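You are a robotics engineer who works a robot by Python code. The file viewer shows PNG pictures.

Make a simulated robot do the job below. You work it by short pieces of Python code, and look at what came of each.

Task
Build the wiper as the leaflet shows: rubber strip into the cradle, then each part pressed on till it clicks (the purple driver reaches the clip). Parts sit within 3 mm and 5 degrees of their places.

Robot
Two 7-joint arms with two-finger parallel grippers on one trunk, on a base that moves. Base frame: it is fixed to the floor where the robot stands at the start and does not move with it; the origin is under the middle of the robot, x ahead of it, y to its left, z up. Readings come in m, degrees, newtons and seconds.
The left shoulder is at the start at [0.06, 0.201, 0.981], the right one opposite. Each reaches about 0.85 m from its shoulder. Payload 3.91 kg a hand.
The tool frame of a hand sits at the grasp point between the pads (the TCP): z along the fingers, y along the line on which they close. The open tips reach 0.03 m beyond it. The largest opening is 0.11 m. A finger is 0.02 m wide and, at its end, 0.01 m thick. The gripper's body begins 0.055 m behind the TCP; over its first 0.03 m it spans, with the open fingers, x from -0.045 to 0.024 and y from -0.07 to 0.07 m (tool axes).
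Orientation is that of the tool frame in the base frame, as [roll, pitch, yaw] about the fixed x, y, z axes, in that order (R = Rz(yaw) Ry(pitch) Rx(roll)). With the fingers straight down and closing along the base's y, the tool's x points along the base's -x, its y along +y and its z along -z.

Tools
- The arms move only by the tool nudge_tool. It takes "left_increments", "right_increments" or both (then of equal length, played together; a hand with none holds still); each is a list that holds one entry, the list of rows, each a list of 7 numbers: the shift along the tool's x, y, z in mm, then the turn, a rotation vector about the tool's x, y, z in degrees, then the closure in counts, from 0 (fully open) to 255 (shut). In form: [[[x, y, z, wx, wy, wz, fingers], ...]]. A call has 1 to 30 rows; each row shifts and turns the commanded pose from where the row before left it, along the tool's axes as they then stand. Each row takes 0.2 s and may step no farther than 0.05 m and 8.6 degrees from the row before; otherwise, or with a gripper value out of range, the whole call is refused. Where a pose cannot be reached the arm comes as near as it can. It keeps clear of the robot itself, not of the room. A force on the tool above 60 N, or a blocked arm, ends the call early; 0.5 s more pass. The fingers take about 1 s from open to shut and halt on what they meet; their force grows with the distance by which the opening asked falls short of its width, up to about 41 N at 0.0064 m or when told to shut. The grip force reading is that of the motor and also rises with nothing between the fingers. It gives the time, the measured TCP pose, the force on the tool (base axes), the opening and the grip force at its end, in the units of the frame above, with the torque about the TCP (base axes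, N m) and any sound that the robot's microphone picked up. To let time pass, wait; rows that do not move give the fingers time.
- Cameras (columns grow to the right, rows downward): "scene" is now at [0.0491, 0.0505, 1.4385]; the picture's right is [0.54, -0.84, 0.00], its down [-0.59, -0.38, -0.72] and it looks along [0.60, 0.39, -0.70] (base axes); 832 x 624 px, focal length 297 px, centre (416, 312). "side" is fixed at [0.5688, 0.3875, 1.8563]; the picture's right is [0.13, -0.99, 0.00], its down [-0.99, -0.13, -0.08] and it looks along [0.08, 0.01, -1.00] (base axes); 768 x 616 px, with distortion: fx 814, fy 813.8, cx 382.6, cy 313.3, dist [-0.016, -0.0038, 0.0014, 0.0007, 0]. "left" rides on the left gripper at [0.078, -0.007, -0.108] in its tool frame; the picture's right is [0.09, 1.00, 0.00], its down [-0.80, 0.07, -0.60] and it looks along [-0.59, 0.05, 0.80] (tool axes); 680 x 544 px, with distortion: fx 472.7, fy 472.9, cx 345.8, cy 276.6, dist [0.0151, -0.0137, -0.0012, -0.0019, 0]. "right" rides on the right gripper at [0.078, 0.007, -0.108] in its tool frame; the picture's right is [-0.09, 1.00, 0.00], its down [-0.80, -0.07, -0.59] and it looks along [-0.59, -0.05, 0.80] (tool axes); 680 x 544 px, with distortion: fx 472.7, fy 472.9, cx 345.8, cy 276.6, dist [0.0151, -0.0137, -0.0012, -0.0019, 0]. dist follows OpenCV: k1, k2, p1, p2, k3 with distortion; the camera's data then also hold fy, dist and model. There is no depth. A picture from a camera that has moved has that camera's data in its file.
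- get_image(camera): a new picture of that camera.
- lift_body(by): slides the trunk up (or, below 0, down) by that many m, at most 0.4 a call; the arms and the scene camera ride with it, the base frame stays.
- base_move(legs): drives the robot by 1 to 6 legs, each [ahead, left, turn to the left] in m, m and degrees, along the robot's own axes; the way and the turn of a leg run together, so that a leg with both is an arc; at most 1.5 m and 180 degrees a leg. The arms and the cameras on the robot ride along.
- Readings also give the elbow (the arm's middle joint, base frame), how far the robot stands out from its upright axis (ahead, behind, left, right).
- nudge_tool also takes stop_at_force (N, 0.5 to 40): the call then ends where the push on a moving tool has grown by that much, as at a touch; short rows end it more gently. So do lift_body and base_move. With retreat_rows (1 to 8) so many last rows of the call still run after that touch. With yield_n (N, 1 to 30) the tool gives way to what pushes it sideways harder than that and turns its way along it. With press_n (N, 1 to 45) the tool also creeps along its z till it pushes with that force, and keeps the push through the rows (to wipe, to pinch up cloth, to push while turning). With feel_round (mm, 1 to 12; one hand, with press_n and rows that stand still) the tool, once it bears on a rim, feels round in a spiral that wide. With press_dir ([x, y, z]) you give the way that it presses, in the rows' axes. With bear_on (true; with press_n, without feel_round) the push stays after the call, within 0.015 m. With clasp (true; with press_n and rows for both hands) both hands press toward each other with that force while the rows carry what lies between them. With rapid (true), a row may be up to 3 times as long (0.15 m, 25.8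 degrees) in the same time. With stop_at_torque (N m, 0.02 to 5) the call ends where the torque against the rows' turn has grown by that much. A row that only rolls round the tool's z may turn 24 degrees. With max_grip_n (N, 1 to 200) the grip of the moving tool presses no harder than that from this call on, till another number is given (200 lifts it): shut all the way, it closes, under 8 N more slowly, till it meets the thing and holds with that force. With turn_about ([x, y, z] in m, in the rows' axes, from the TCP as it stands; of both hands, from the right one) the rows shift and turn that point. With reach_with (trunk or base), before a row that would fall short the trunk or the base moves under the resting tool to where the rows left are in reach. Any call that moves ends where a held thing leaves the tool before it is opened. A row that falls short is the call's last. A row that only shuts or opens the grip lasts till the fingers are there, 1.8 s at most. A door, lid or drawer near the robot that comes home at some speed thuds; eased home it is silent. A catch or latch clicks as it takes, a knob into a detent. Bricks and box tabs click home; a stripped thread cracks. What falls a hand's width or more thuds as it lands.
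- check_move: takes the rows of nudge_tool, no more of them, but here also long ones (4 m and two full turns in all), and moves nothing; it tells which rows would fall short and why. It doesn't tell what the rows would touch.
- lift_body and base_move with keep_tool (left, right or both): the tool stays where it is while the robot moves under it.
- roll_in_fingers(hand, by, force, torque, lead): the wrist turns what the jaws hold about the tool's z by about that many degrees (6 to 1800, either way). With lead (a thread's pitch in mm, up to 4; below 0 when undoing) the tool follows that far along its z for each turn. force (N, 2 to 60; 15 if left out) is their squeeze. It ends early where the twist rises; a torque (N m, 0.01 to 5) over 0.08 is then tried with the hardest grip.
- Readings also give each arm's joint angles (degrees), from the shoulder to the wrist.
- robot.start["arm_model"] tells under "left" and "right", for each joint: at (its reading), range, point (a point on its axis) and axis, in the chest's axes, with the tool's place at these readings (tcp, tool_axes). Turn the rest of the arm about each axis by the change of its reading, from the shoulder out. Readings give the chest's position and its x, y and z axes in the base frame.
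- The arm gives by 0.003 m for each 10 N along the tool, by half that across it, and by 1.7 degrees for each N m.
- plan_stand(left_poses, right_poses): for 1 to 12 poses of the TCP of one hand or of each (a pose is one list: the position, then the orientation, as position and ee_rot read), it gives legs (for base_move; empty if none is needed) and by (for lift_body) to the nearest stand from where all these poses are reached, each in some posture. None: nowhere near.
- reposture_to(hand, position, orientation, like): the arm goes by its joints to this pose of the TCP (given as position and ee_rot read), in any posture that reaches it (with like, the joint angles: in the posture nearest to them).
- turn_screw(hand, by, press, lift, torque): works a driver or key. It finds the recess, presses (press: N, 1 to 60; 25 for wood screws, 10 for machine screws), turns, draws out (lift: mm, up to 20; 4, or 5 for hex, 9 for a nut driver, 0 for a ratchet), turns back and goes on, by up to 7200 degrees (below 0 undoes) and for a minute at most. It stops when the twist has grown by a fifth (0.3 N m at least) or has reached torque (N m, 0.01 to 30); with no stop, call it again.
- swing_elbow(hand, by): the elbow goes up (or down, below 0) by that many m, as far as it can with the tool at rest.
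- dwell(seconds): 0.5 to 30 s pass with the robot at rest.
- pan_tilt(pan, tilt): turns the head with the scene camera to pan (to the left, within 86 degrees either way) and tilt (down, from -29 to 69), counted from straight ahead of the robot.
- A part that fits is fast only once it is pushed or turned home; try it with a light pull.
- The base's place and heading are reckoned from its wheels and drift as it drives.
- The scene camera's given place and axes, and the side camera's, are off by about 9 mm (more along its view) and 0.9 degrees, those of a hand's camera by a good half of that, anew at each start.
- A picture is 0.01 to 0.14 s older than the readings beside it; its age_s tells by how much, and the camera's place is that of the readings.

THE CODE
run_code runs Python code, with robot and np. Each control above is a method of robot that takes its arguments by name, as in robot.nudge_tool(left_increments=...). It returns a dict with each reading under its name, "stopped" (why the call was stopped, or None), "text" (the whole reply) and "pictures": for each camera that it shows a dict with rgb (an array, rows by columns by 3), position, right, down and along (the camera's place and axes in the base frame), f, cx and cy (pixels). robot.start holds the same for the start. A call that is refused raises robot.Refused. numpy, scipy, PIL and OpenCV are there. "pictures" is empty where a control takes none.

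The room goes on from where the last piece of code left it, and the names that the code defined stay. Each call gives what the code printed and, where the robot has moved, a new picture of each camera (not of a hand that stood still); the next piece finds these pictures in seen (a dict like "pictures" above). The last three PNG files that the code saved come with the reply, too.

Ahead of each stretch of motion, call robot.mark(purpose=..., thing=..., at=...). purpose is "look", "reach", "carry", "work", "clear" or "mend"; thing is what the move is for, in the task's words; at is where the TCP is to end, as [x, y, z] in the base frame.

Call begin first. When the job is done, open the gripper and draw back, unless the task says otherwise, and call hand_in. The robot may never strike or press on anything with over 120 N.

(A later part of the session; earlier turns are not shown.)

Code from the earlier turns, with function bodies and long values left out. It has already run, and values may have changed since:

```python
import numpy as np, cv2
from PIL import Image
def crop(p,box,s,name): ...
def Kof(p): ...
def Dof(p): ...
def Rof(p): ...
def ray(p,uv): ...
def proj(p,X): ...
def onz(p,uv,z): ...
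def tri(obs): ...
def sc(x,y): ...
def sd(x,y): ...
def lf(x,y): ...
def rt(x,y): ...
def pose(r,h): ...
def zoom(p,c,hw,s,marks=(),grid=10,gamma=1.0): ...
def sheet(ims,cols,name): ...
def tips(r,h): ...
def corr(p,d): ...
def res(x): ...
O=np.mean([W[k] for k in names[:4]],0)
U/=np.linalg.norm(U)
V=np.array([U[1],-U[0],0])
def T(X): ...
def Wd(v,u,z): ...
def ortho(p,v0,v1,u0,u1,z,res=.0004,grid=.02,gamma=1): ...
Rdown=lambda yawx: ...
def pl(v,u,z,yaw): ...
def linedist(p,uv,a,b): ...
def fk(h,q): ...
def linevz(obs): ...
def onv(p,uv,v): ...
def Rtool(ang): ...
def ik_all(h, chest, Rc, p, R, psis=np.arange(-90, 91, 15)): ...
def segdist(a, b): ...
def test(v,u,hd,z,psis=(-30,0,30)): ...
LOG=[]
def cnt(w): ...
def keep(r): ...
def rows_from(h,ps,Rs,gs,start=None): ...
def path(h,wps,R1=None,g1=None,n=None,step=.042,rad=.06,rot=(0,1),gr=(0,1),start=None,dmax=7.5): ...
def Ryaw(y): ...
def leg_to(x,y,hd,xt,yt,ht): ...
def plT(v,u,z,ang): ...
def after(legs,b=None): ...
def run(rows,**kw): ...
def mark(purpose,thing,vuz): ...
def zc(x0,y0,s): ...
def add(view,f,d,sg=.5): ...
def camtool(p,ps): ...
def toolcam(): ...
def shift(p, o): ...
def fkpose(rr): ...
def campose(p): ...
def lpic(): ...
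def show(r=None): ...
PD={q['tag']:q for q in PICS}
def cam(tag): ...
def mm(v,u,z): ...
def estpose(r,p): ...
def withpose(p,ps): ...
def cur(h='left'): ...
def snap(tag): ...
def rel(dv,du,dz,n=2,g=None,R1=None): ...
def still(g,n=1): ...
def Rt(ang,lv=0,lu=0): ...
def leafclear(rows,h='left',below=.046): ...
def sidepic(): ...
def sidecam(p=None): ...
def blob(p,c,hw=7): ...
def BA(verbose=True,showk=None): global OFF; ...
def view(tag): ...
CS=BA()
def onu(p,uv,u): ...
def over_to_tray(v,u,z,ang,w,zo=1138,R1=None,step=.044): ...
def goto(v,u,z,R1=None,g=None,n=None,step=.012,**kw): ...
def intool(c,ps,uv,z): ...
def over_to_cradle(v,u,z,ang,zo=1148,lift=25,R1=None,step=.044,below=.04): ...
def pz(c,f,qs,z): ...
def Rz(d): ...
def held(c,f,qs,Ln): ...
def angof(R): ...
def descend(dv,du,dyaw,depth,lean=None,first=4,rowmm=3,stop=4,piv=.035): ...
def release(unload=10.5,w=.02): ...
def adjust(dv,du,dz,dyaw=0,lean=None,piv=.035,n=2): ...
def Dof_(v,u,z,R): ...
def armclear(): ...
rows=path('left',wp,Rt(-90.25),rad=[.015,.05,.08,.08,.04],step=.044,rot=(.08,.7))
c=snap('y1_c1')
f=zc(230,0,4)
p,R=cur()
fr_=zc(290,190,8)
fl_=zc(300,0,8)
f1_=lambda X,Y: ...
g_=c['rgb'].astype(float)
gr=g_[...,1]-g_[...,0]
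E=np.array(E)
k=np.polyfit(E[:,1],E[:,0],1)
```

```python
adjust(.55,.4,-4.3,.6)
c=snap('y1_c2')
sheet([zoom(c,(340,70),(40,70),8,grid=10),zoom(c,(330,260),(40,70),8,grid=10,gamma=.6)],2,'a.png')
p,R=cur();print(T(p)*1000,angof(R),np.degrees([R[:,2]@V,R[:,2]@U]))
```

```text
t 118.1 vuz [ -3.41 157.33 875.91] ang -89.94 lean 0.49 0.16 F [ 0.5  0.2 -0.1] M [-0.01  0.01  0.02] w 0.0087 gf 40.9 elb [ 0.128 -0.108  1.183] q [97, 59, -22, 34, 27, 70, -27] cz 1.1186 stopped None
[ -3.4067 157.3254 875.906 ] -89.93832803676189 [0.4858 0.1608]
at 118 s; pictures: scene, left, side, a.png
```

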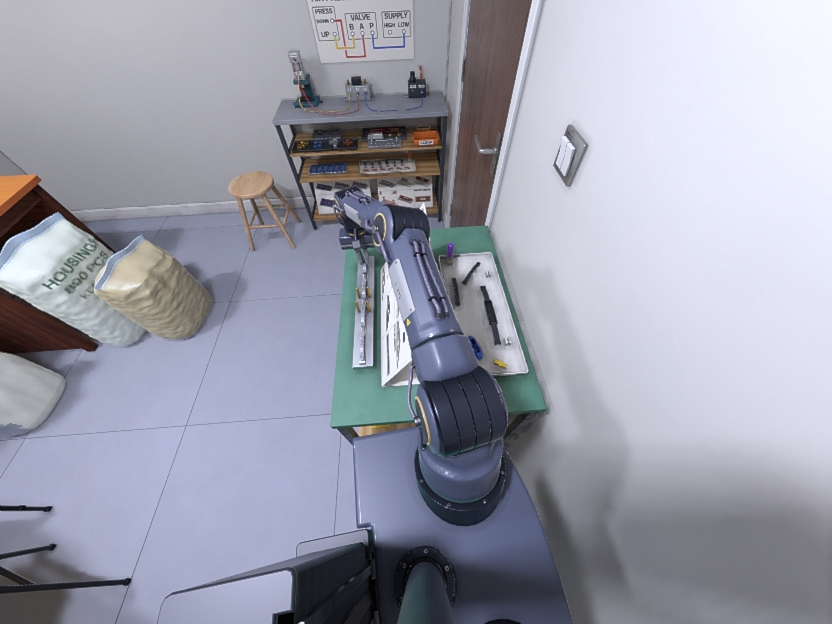

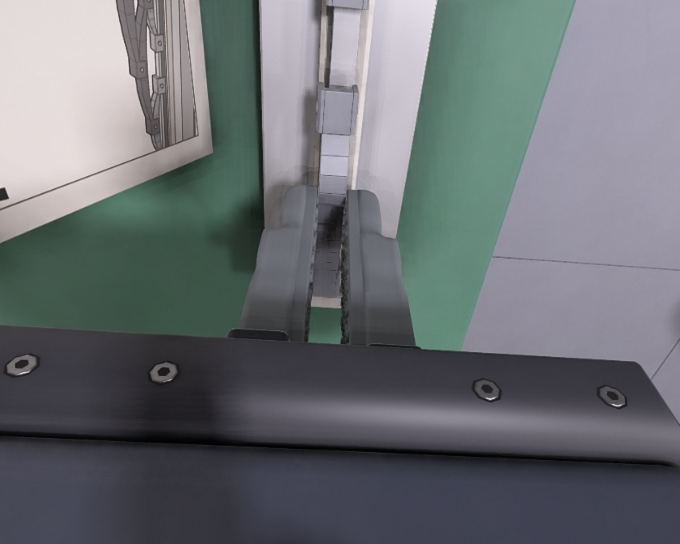

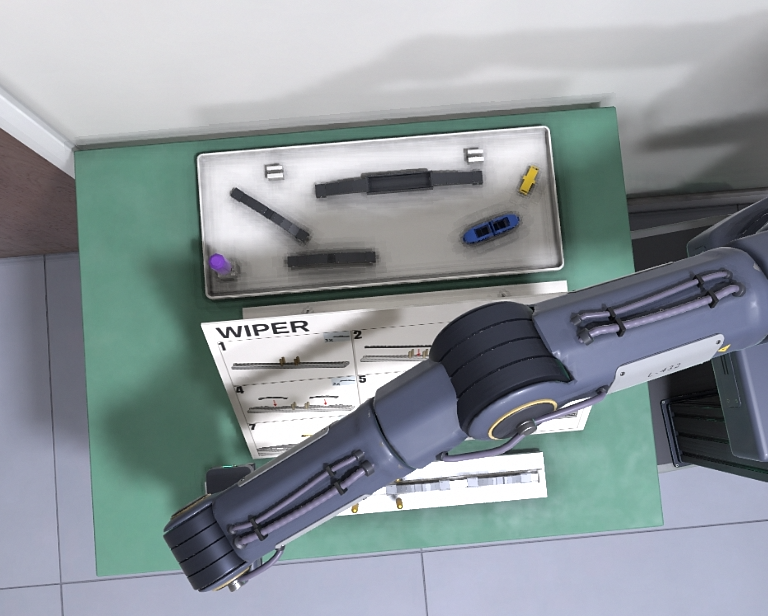

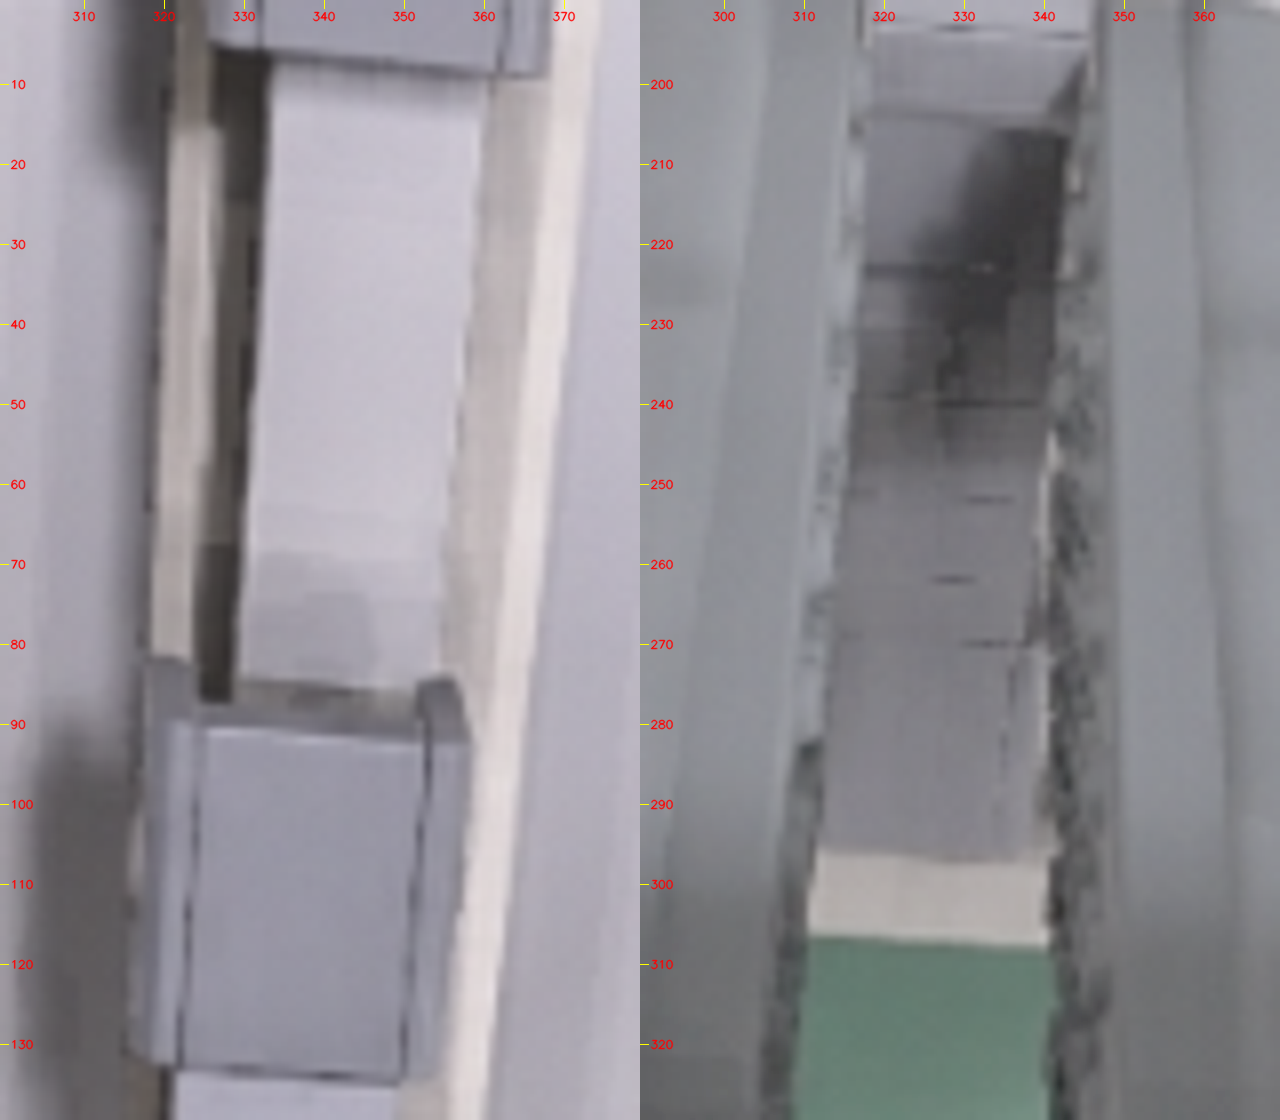

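```python
zt=T(cur()[0])[2]*1000-29.9
print('far inner right',pz(c,fr_,[(363,845),(387,845)],zt).round(2))
print('near inner',pz(c,fl_,[(197,722),(428,735),(180,1065),(403,1075)],zt).round(2))
print('strip',pz(c,fl_,[(272,100),(482,110),(238,675),(440,685)],833.7).round(2))
def plate_edge(c,ys=range(5,235,12),x0=380,x1=450):
    g_=c['rgb'].astype(float);gr=g_[...,1]-g_[...,0];E=[]
    for y in ys:
        s=gr[y-1:y+2].mean(0)[x0:x1];xs=np.arange(x0,x1);th=(s[:3].mean()+s[-3:].mean())/2
        i=np.where(s>th)[0][0];x=xs[i-1]+(th-s[i-1])/(s[i]-s[i-1]);E.append(T(onz(c,(x,y),.818))*1000)
    E=np.array(E);k=np.polyfit(E[:,1],E[:,0],1);print('edge slope deg %.2f'%np.degrees(k[0]),np.polyval(k,[120,190]).round(2),'rms',np.std(E[:,0]-np.polyval(k,E[:,1])).round(2));return k
plate_edge(c,x0=390)
for r in LOG[-2:]: print(r['left_position'] if 'left_position' in r else r.keys())
```

```text
far inner right [[ -7.52 193.44 846.01]
 [ -8.69 193.33 846.01]]
near inner [[  1.38 116.53 846.01]
 [ -7.05 116.22 846.01]
 [  1.27 129.28 846.01]
 [ -7.32 128.88 846.01]]
strip [[  0.22  98.21 833.7 ]
 [ -7.37  97.84 833.7 ]
 [  0.13 118.09 833.7 ]
 [ -7.81 117.74 833.7 ]]
edge slope deg -0.34 [-31.97 -32.39] rms 0.04
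[0.4069, 0.5224, 0.8795]
[0.4081, 0.523, 0.8751]
at 118 s; pictures: none, as the robot has not moved
```

```python
run(rel(-.35,0,-1.0,n=2))
c=snap('y1_c3')
sheet([zoom(c,(340,70),(40,70),8,grid=10),zoom(c,(330,260),(40,70),8,grid=10,gamma=.6)],2,'a.png')
p,R=cur();print(T(p)*1000,angof(R),np.degrees([R[:,2]@V,R[:,2]@U]));plate_edge(c,x0=390)
```

```text
t 118.9 vuz [ -3.82 157.05 874.03] ang -89.98 lean 0.51 0.09 F [ 0.3 -0.8  0.2] M [-0.03  0.03  0.02] w 0.0087 gf 40.9 elb [ 0.128 -0.107  1.186] q [98, 59, -22, 34, 27, 70, -27] cz 1.1186 stopped None
[ -3.8228 157.0535 874.0272] -89.97853830093588 [0.5104 0.0912]
edge slope deg -0.29 [-32.04 -32.39] rms 0.05
at 119 s; pictures: scene, side, a.png
```

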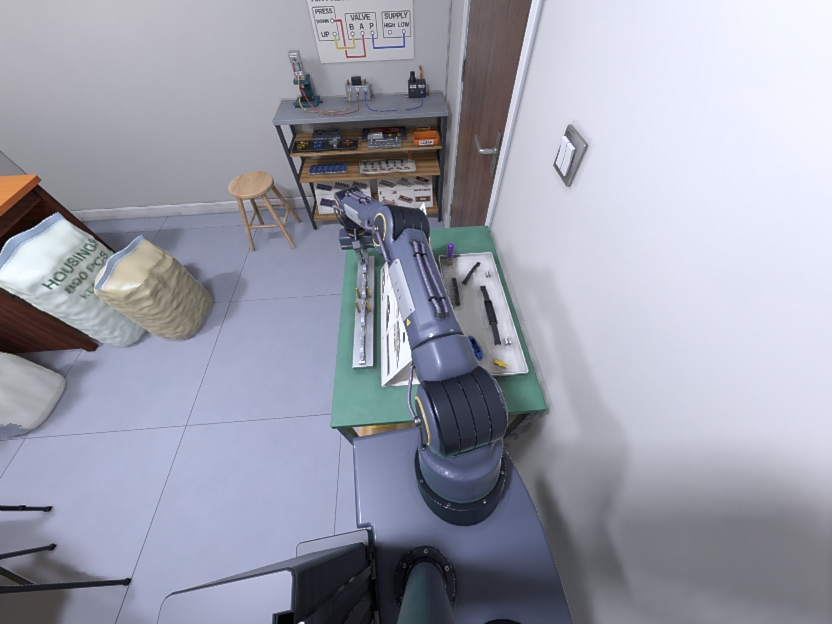

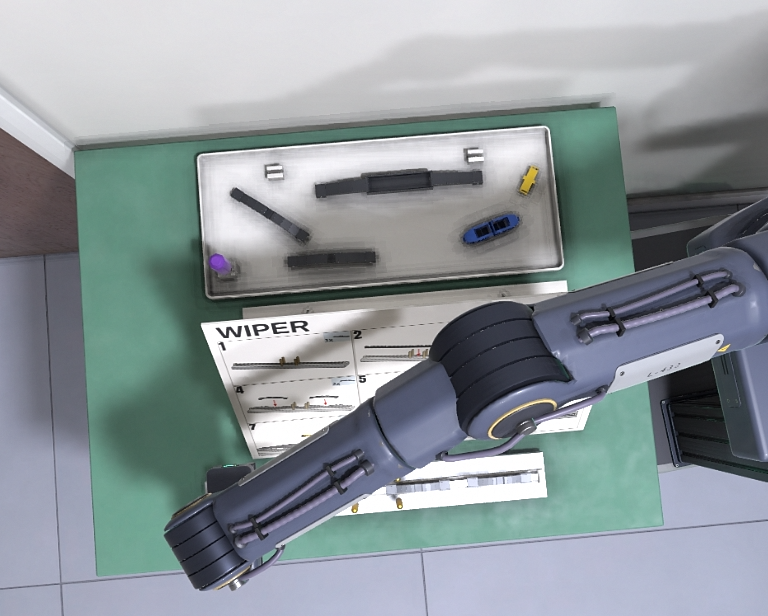

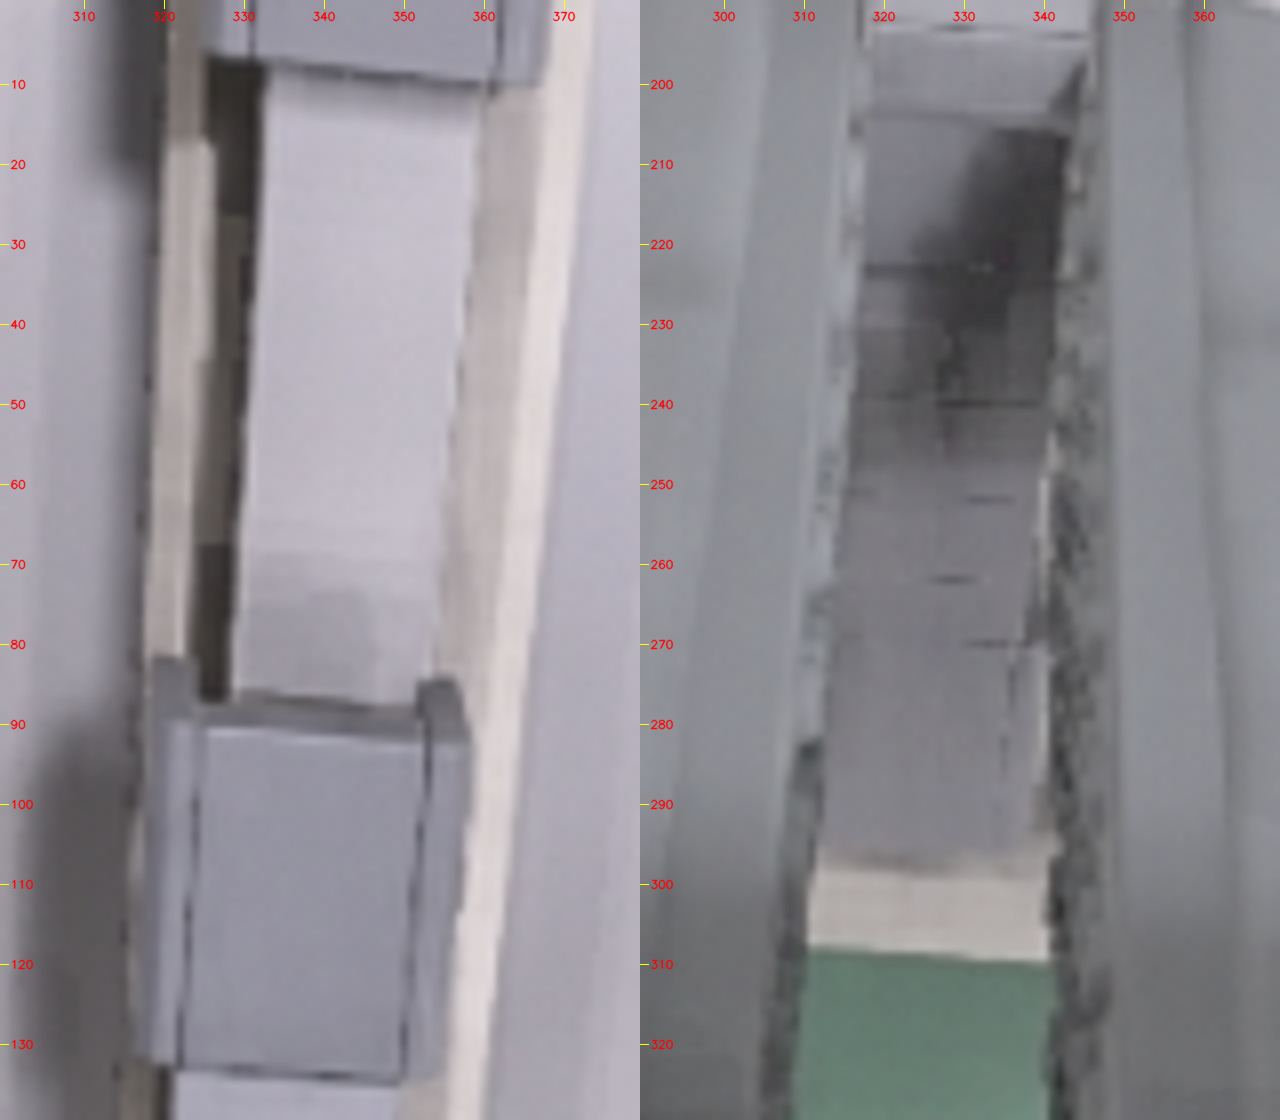

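```python
run(rel(-.7,0,.2,n=2))
c=snap('y1_c4')
sheet([zoom(c,(340,70),(40,70),8,grid=10),zoom(c,(330,260),(40,70),8,grid=10,gamma=.6)],2,'a.png')
p,R=cur();print(T(p)*1000,angof(R),np.degrees([R[:,2]@V,R[:,2]@U]));plate_edge(c,x0=390)
```

```text
t 119.7 vuz [ -4.79 156.08 874.82] ang -89.99 lean 0.44 0.12 F [ 0.   0.2 -0.6] M [ 0.02 -0.01  0.04] w 0.0087 gf 41.2 elb [ 0.128 -0.107  1.186] q [98, 59, -22, 34, 27, 70, -27] cz 1.1186 stopped None
[ -4.7927 156.0753 874.8244] -89.99428242827672 [0.4378 0.1201]
edge slope deg -0.28 [-31.81 -32.16] rms 0.05
at 120 s; pictures: scene, side, a.png
```

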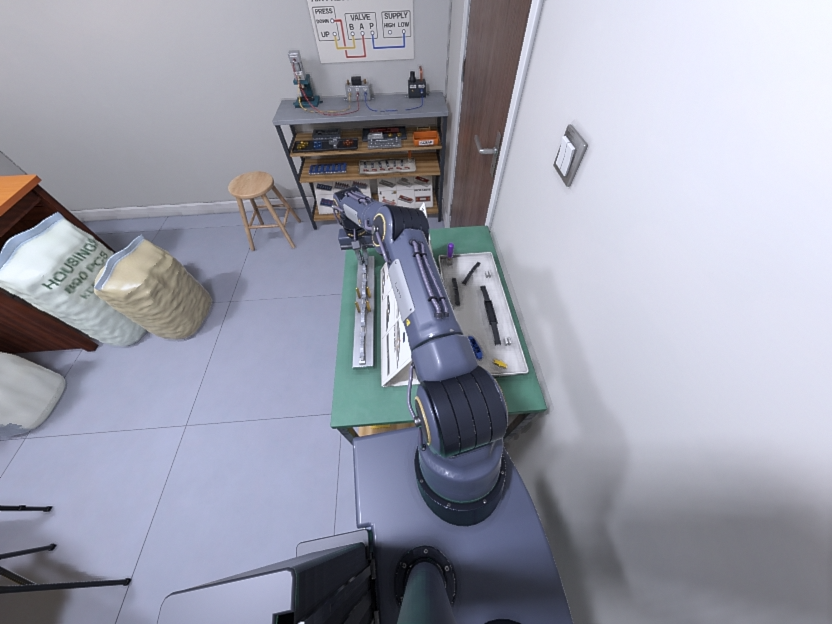

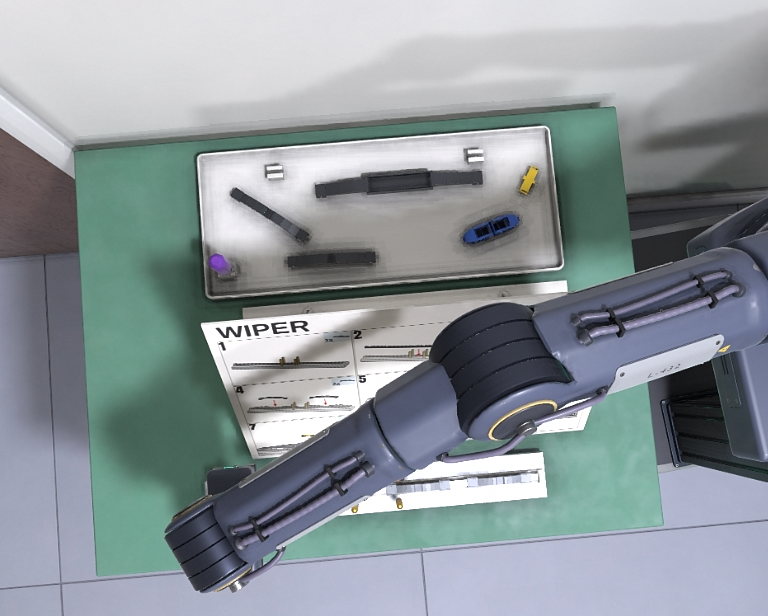

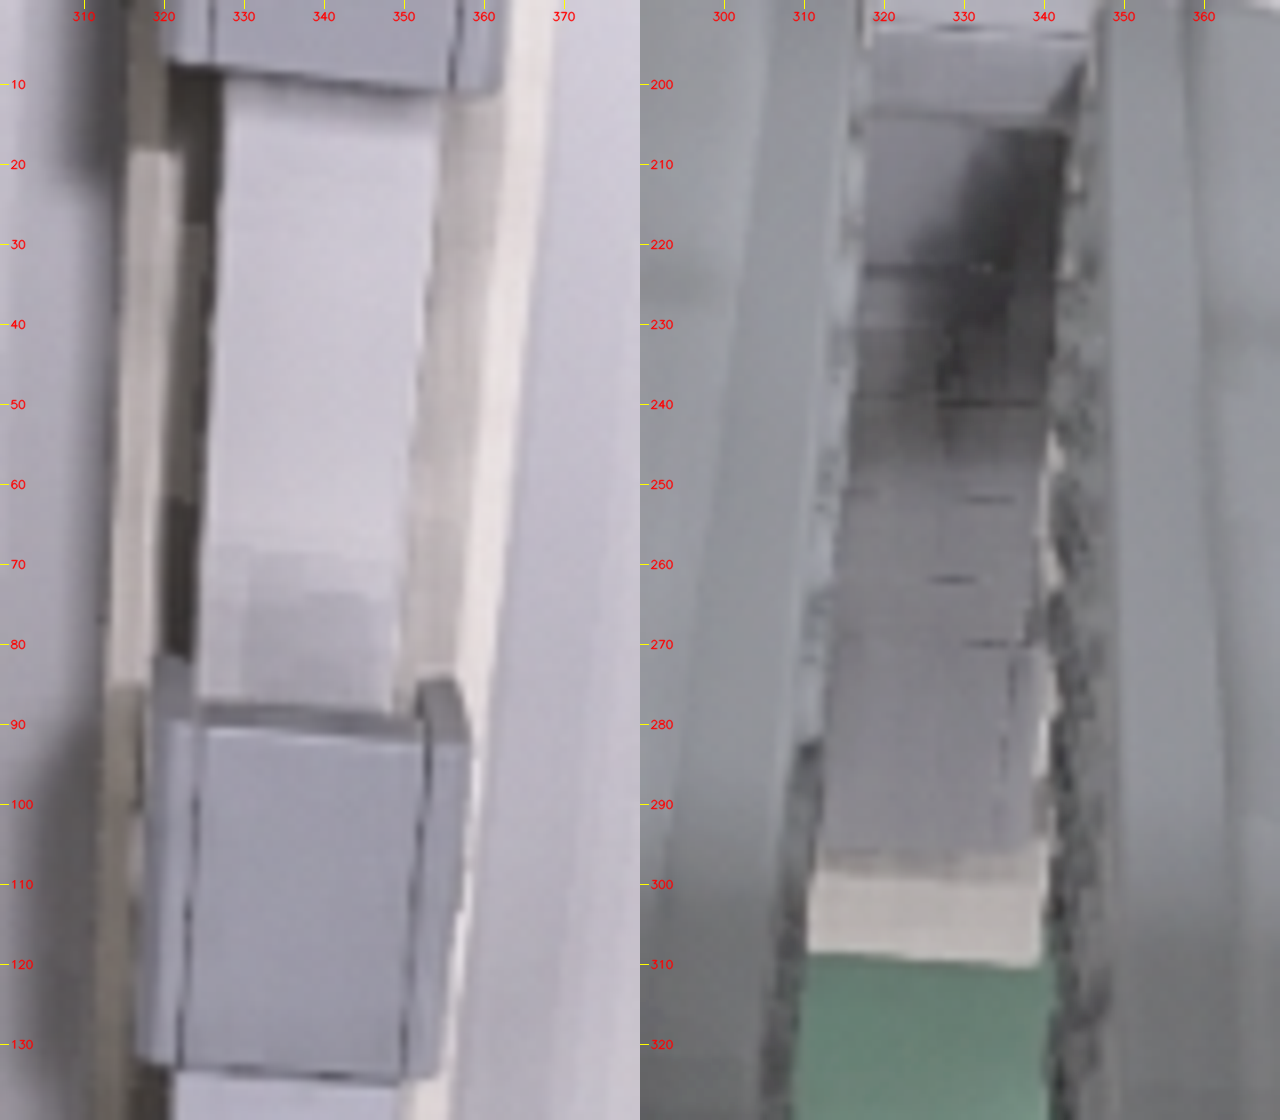

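```python
zt=T(cur()[0])[2]*1000-29.9
print('near inner',pz(c,fl_,[(197,722),(428,735)],zt).round(2))
print('inner-left far end',pz(c,fl_,[(213,65),(452,88)],838).round(2))
for t in ['y2_c7','y3_c5','y4_c6']:
    cc=cam(t);print(t,(T(PD[t]['pose'][0])*1000).round(1))
sheet([zoom(cam(t),(340,70),(40,70),5,grid=10) for t in ['y2_c7','y3_c5','y4_c6','y1_c4']],4,'a.png')
```

```text
near inner [[ -0.07 115.26 844.92]
 [ -8.5  114.96 844.92]]
inner-left far end [[  0.8   95.3  838.  ]
 [ -7.53  95.24 838.  ]]
y2_c7 [ -4.6  55.1 865. ]
y3_c5 [ -3.1 -50.7 868.4]
y4_c6 [  -2.  -147.3  870.2]
at 120 s; pictures: a.png
```

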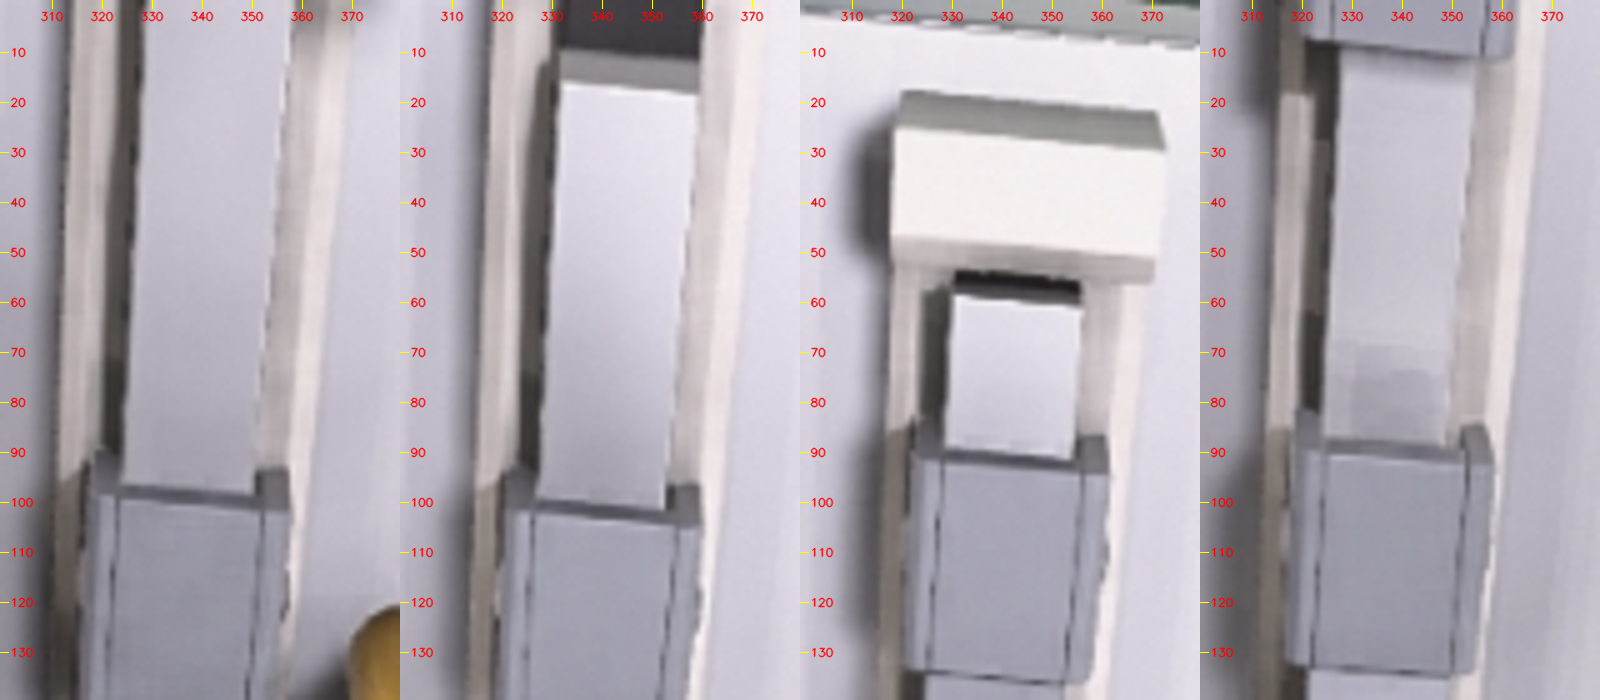

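```python
mark('work','small yoke',(-.0045,.157,.868))
r=run(rel(.1,1.4,-2.4,n=3),stop_at_force=4)
c=snap('y1_c5')
zt=T(cur()[0])[2]*1000-29.9
print('near inner',pz(c,fl_,[(197,722),(428,735)],zt).round(2))
sheet([zoom(c,(340,70),(40,70),8,grid=10),zoom(c,(330,260),(40,70),8,grid=10,gamma=.6)],2,'a.png')
```

```text
t 120.6 vuz [ -4.47 157.5  872.74] ang -89.91 lean 0.38 0.14 F [-0.2 -0.1 -0.2] M [-0.01  0.02  0.05] w 0.0087 gf 40.6 elb [ 0.128 -0.106  1.182] q [98, 59, -22, 33, 27, 70, -27] cz 1.1186 stopped None
near inner [[  0.28 116.7  842.84]
 [ -8.15 116.39 842.84]]
at 121 s; pictures: scene, side, a.png
```

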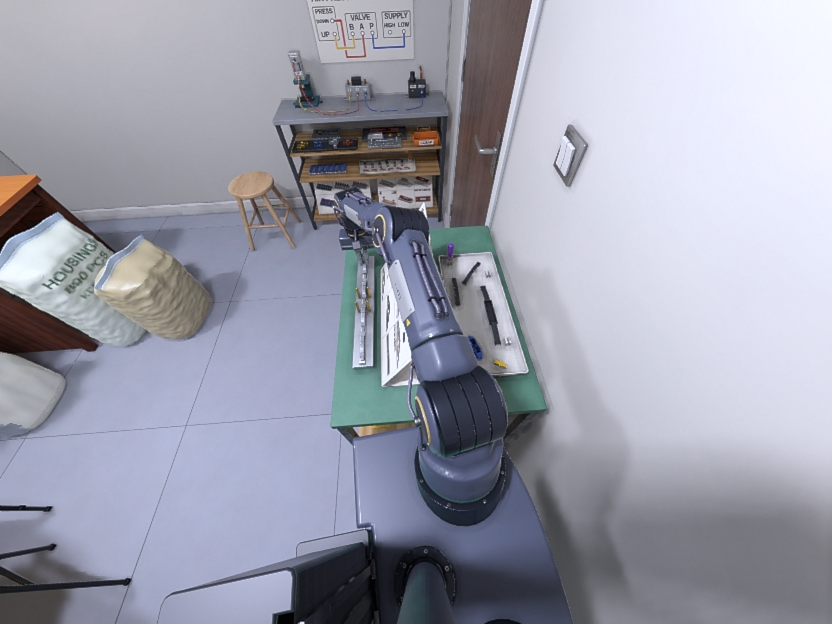

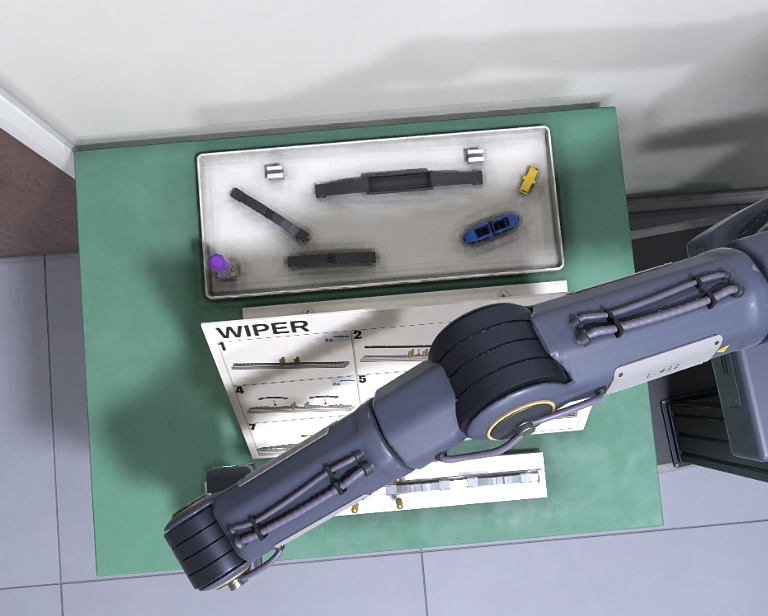

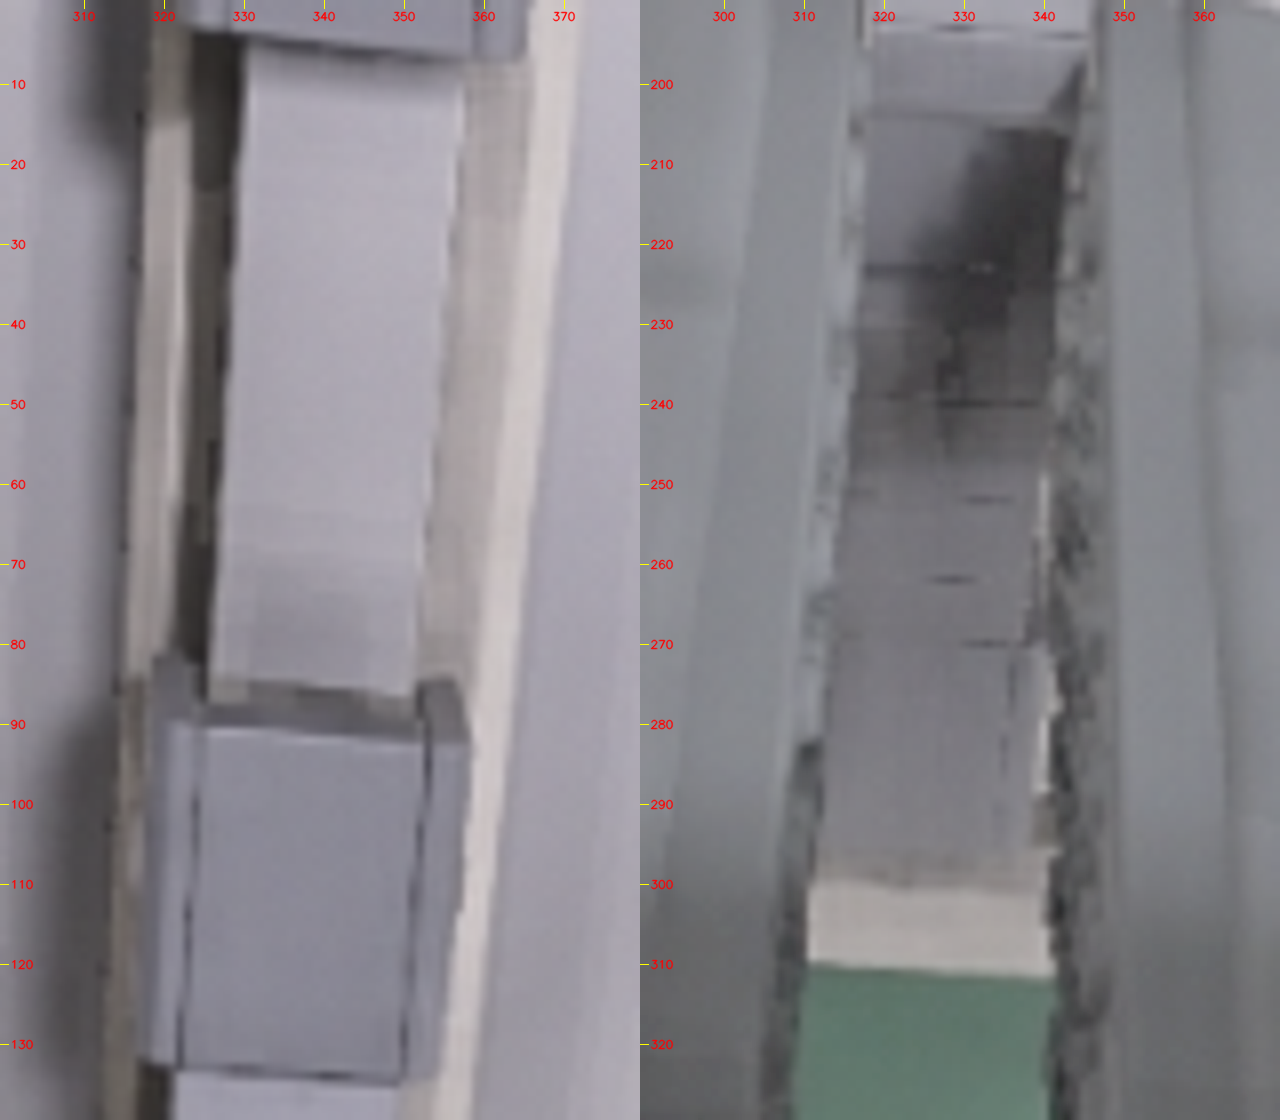

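```python
r=run(still(255,7),press_n=20)
print(r['text'][-400:])
c=snap('y1_c6')
sheet([zoom(c,(340,70),(40,70),8,grid=10),zoom(c,(330,260),(40,70),8,grid=10,gamma=.6)],2,'a.png')
```

```text
t 122.3 vuz [ -4.87 156.55 868.89] ang -90.01 lean 0.30 0.35 F [ 1.9 -5.2 19.5] M [-0.12 -0.06  0.03] w 0.0087 gf 41.5 elb [ 0.13  -0.105  1.175] q [98, 60, -22, 32, 27, 70, -27] cz 1.119 stopped None
   >> heard: snap
ht_elbow: [0.8865, -0.4942, 1.4362]
left joints allow a turn about the tool's z of: [150.0, -200.0]
trunk travel left (down, up): [-0.563, 0.027]
robot x, y, heading: [0.7455, -0.215, 18.9]
stands out: [0.287, 0.287, 0.854, 0.56]
chest position: [0.7461, -0.2151, 1.119]
chest axes: [[0.9468, 0.322, -0.0001], [-0.322, 0.9468, 0.0012], [0.0005, -0.0011, 1.0]]
head pan, tilt: [79.9, 55.0]
heard: snap
at 122 s; pictures: scene, left, side, a.png
```

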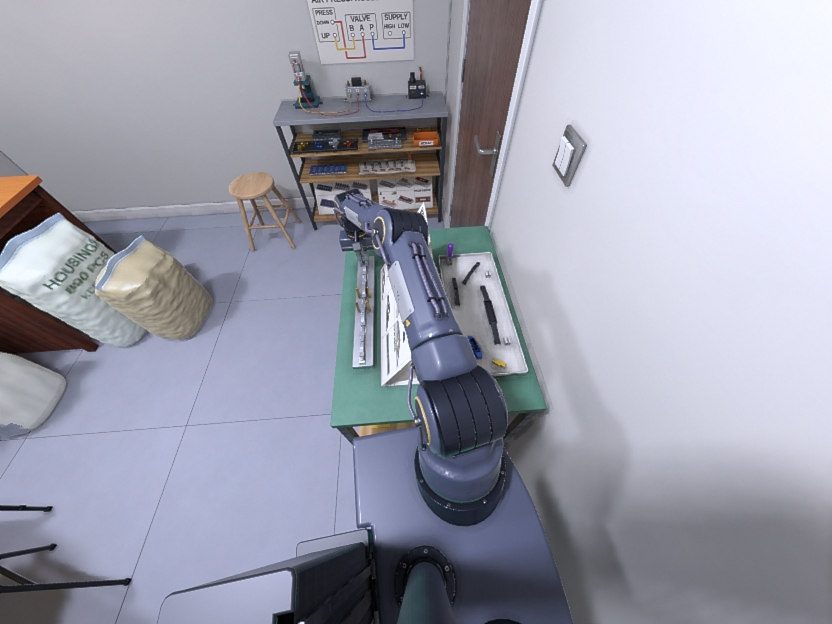

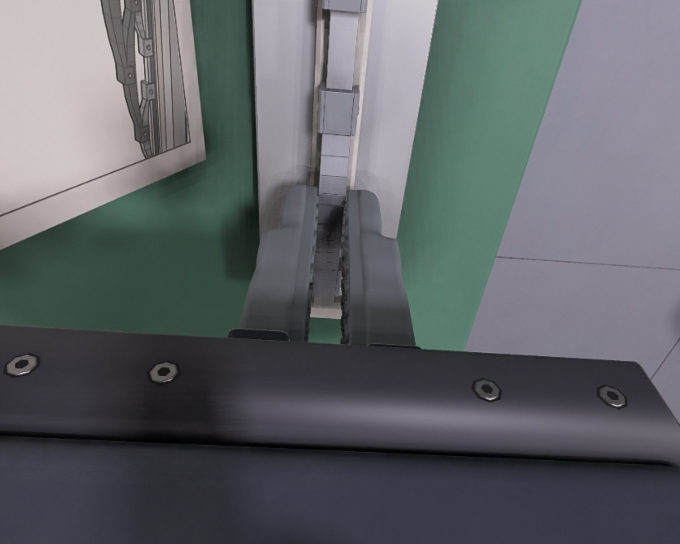

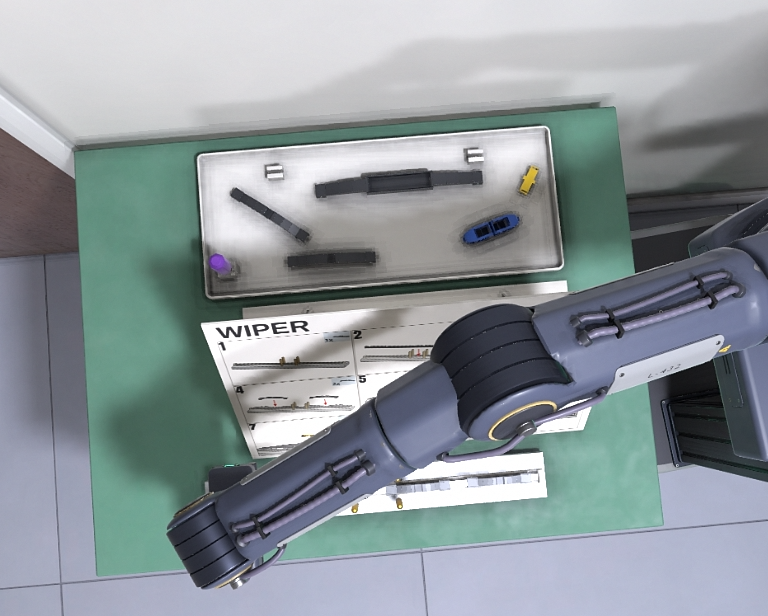

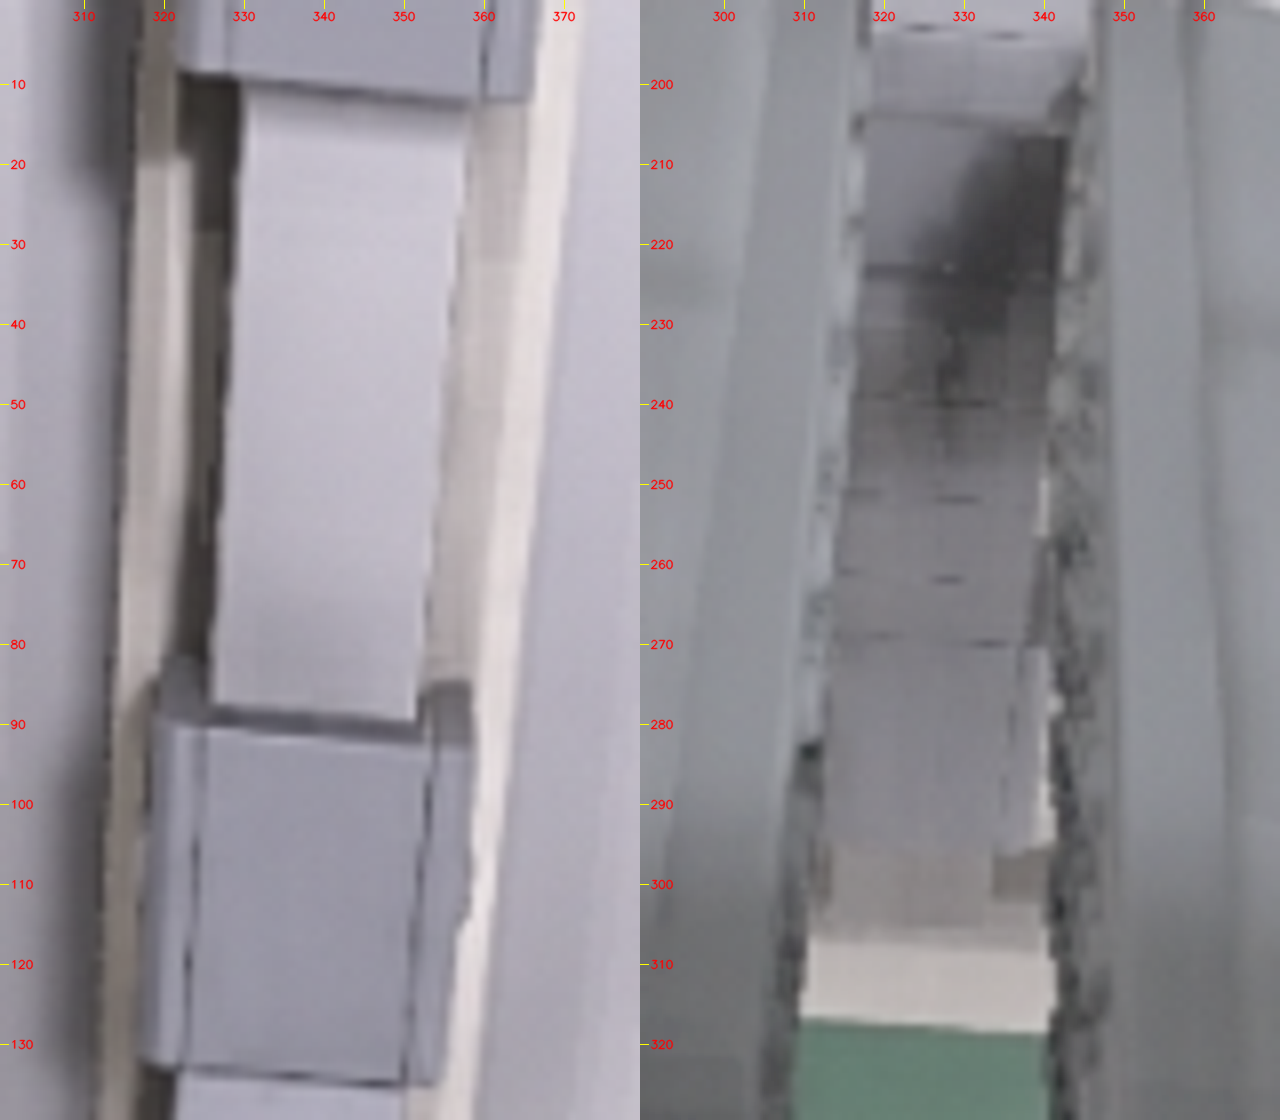

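```python
print({k:(T(np.array(v['p']['position']))*1000).round(0).tolist() for k,v in PD.items() if k in('stand','in1','in2','st_hover','y2_h','y3_h','y4_h','y4_pre','y1_in','y1_h','y1_pre')})
print([k for k in CS])
sc_=sidecam()
Image.fromarray(ortho(sc_,.25,.44,-.26,.2,.815,res=.0003)).save('a.png')
sheet([cam('y1_in')['rgb'],cam('y1_h')['rgb'],cam('y2_h')['rgb'],cam('y3_h')['rgb'],cam('st_hover')['rgb'],cam('y4_h')['rgb']],3,'b.png')
sheet([CS[k]['rgb'] for k in CS][:6],3,'c.png')
```

```text
{'stand': [308.0, -168.0, 1299.0], 'in1': [383.0, -149.0, 1108.0], 'in2': [420.0, -114.0, 1015.0], 'st_hover': [416.0, -56.0, 970.0], 'y2_h': [379.0, -47.0, 981.0], 'y3_h': [391.0, -96.0, 977.0], 'y4_h': [296.0, -236.0, 987.0], 'y4_pre': [291.0, -238.0, 953.0], 'y1_in': [290.0, 118.0, 1120.0], 'y1_h': [294.0, 174.0, 981.0], 'y1_pre': [295.0, 175.0, 953.0]}
['S', 'C', 'L0', 'R0', 'L1', 'stand', 'in1', 'in2', 'st_hover', 'st_c1', 'st_c2', 'st_c3', 'st_c4', 'st_c7', 'st_rel']
at 122 s; pictures: a.png
```

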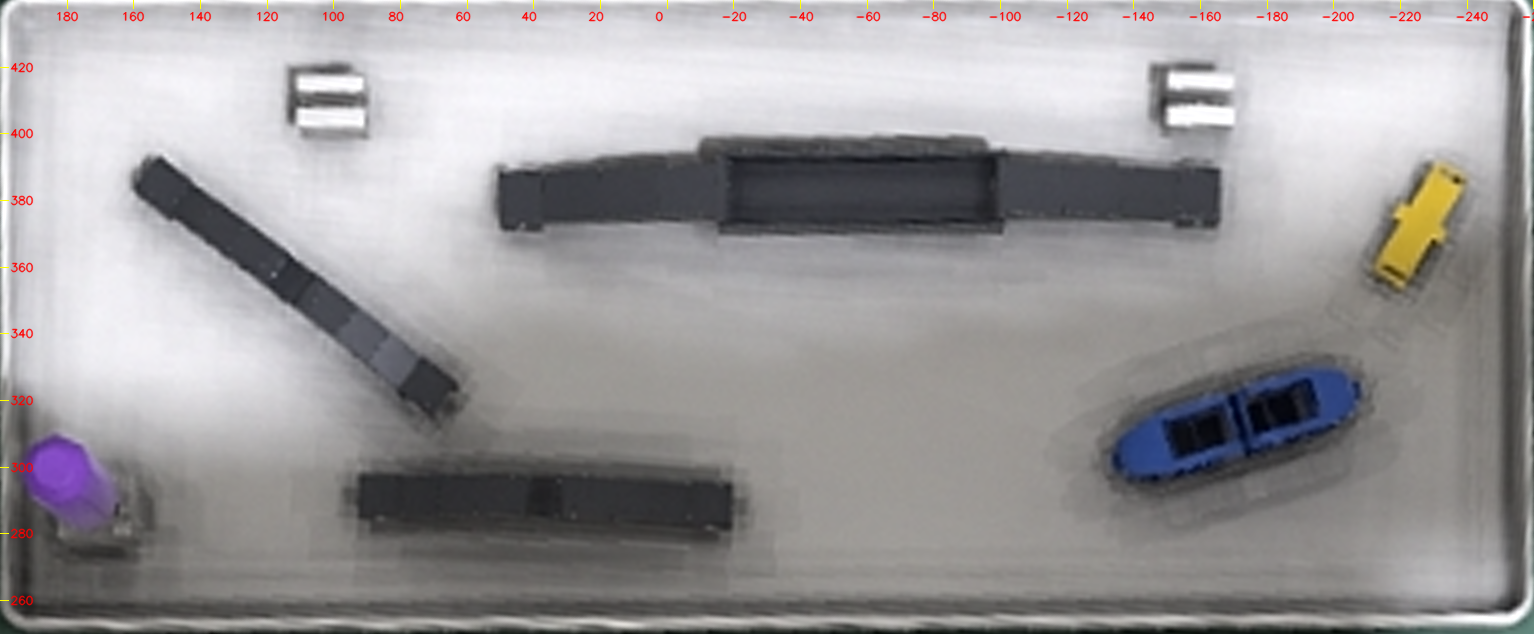

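```python
import os;print(os.getcwd(),os.listdir('.'))
# rectify leaflet from the best stored views
def leaf(cc,res=.0004,gamma=1):
    A=np.array([.047,.807]);B=np.array([.200,1.065]);Ln=np.linalg.norm(B-A);e=(B-A)/Ln
    s=np.arange(Ln,0,-res);us=np.arange(.158,-.268,-res);ss,uu=np.meshgrid(s,us,indexing='ij')
    X=O+(A[0]+ss*e[0])[...,None]*V+uu[...,None]*U+(A[1]+ss*e[1])[...,None]*np.array([0,0,1.])
    uv=proj(cc,X.reshape(-1,3)).reshape(*ss.shape,2).astype(np.float32)
    return cv2.remap(cc['rgb'],uv[...,0],uv[...,1],cv2.INTER_CUBIC)
for k in CS: print(k,(T(np.array(CS[k]['position']))*1000).round(0))
Image.fromarray(leaf(CS['L1'],.0003)).save('a.png')
```

```text
/workdir/runs/start0 ['now.json', '.link', '.new', 'a.png', '.mark', 'c.png', '.shown', 'printed.txt', 'pics', 'b.png']
S [ 122.   -9. 1845.]
C [-465. -221. 1439.]
L0 [-120.   93. 1165.]
R0 [-145. -281. 1163.]
L1 [ 320. -243. 1305.]
stand [ 304. -171. 1305.]
in1 [ 379. -152. 1114.]
in2 [ 416. -117. 1020.]
st_hover [412. -59. 976.]
st_c1 [  22.  -27. 1079.]
st_c2 [   2.  -28. 1001.]
st_c3 [ -2. -27. 979.]
st_c4 [ -1. -29. 975.]
st_c7 [ -0. -28. 969.]
st_rel [   0.  -28. 1043.]
at 122 s; pictures: a.png
```

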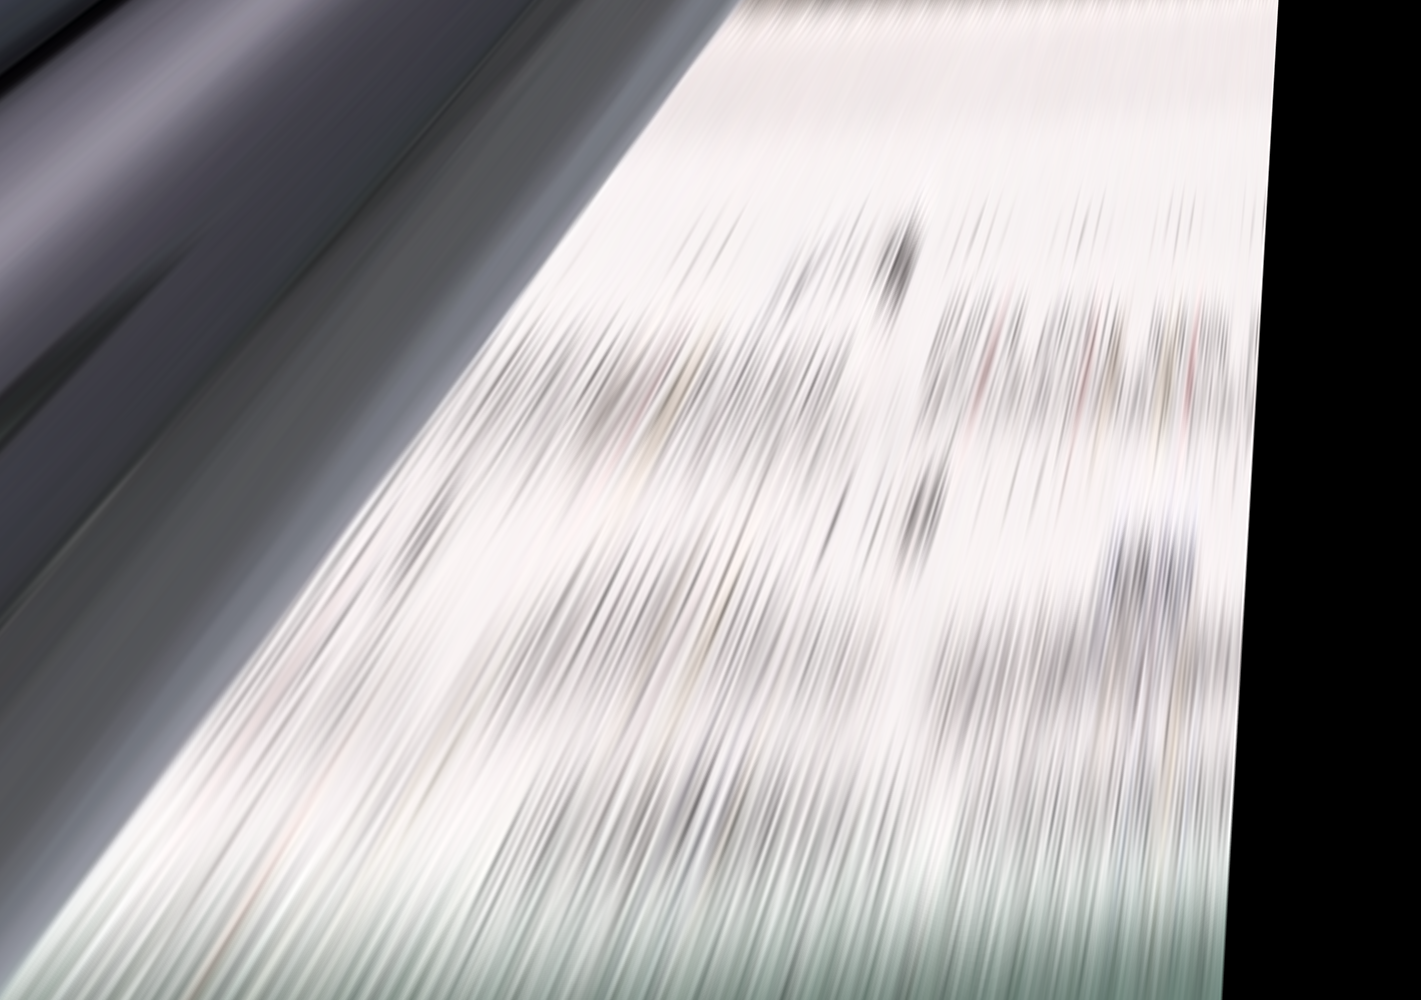

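```python
a=leaf(CS['S'],.0003);b=leaf(CS['L0'],.0003);d=leaf(CS['R0'],.0003)
Image.fromarray(a).save('l1.png');Image.fromarray(np.maximum(b,0)).save('l2.png');Image.fromarray(d).save('l3.png')
```

```text
at 122 s; pictures: l1.png, l2.png, l3.png
```

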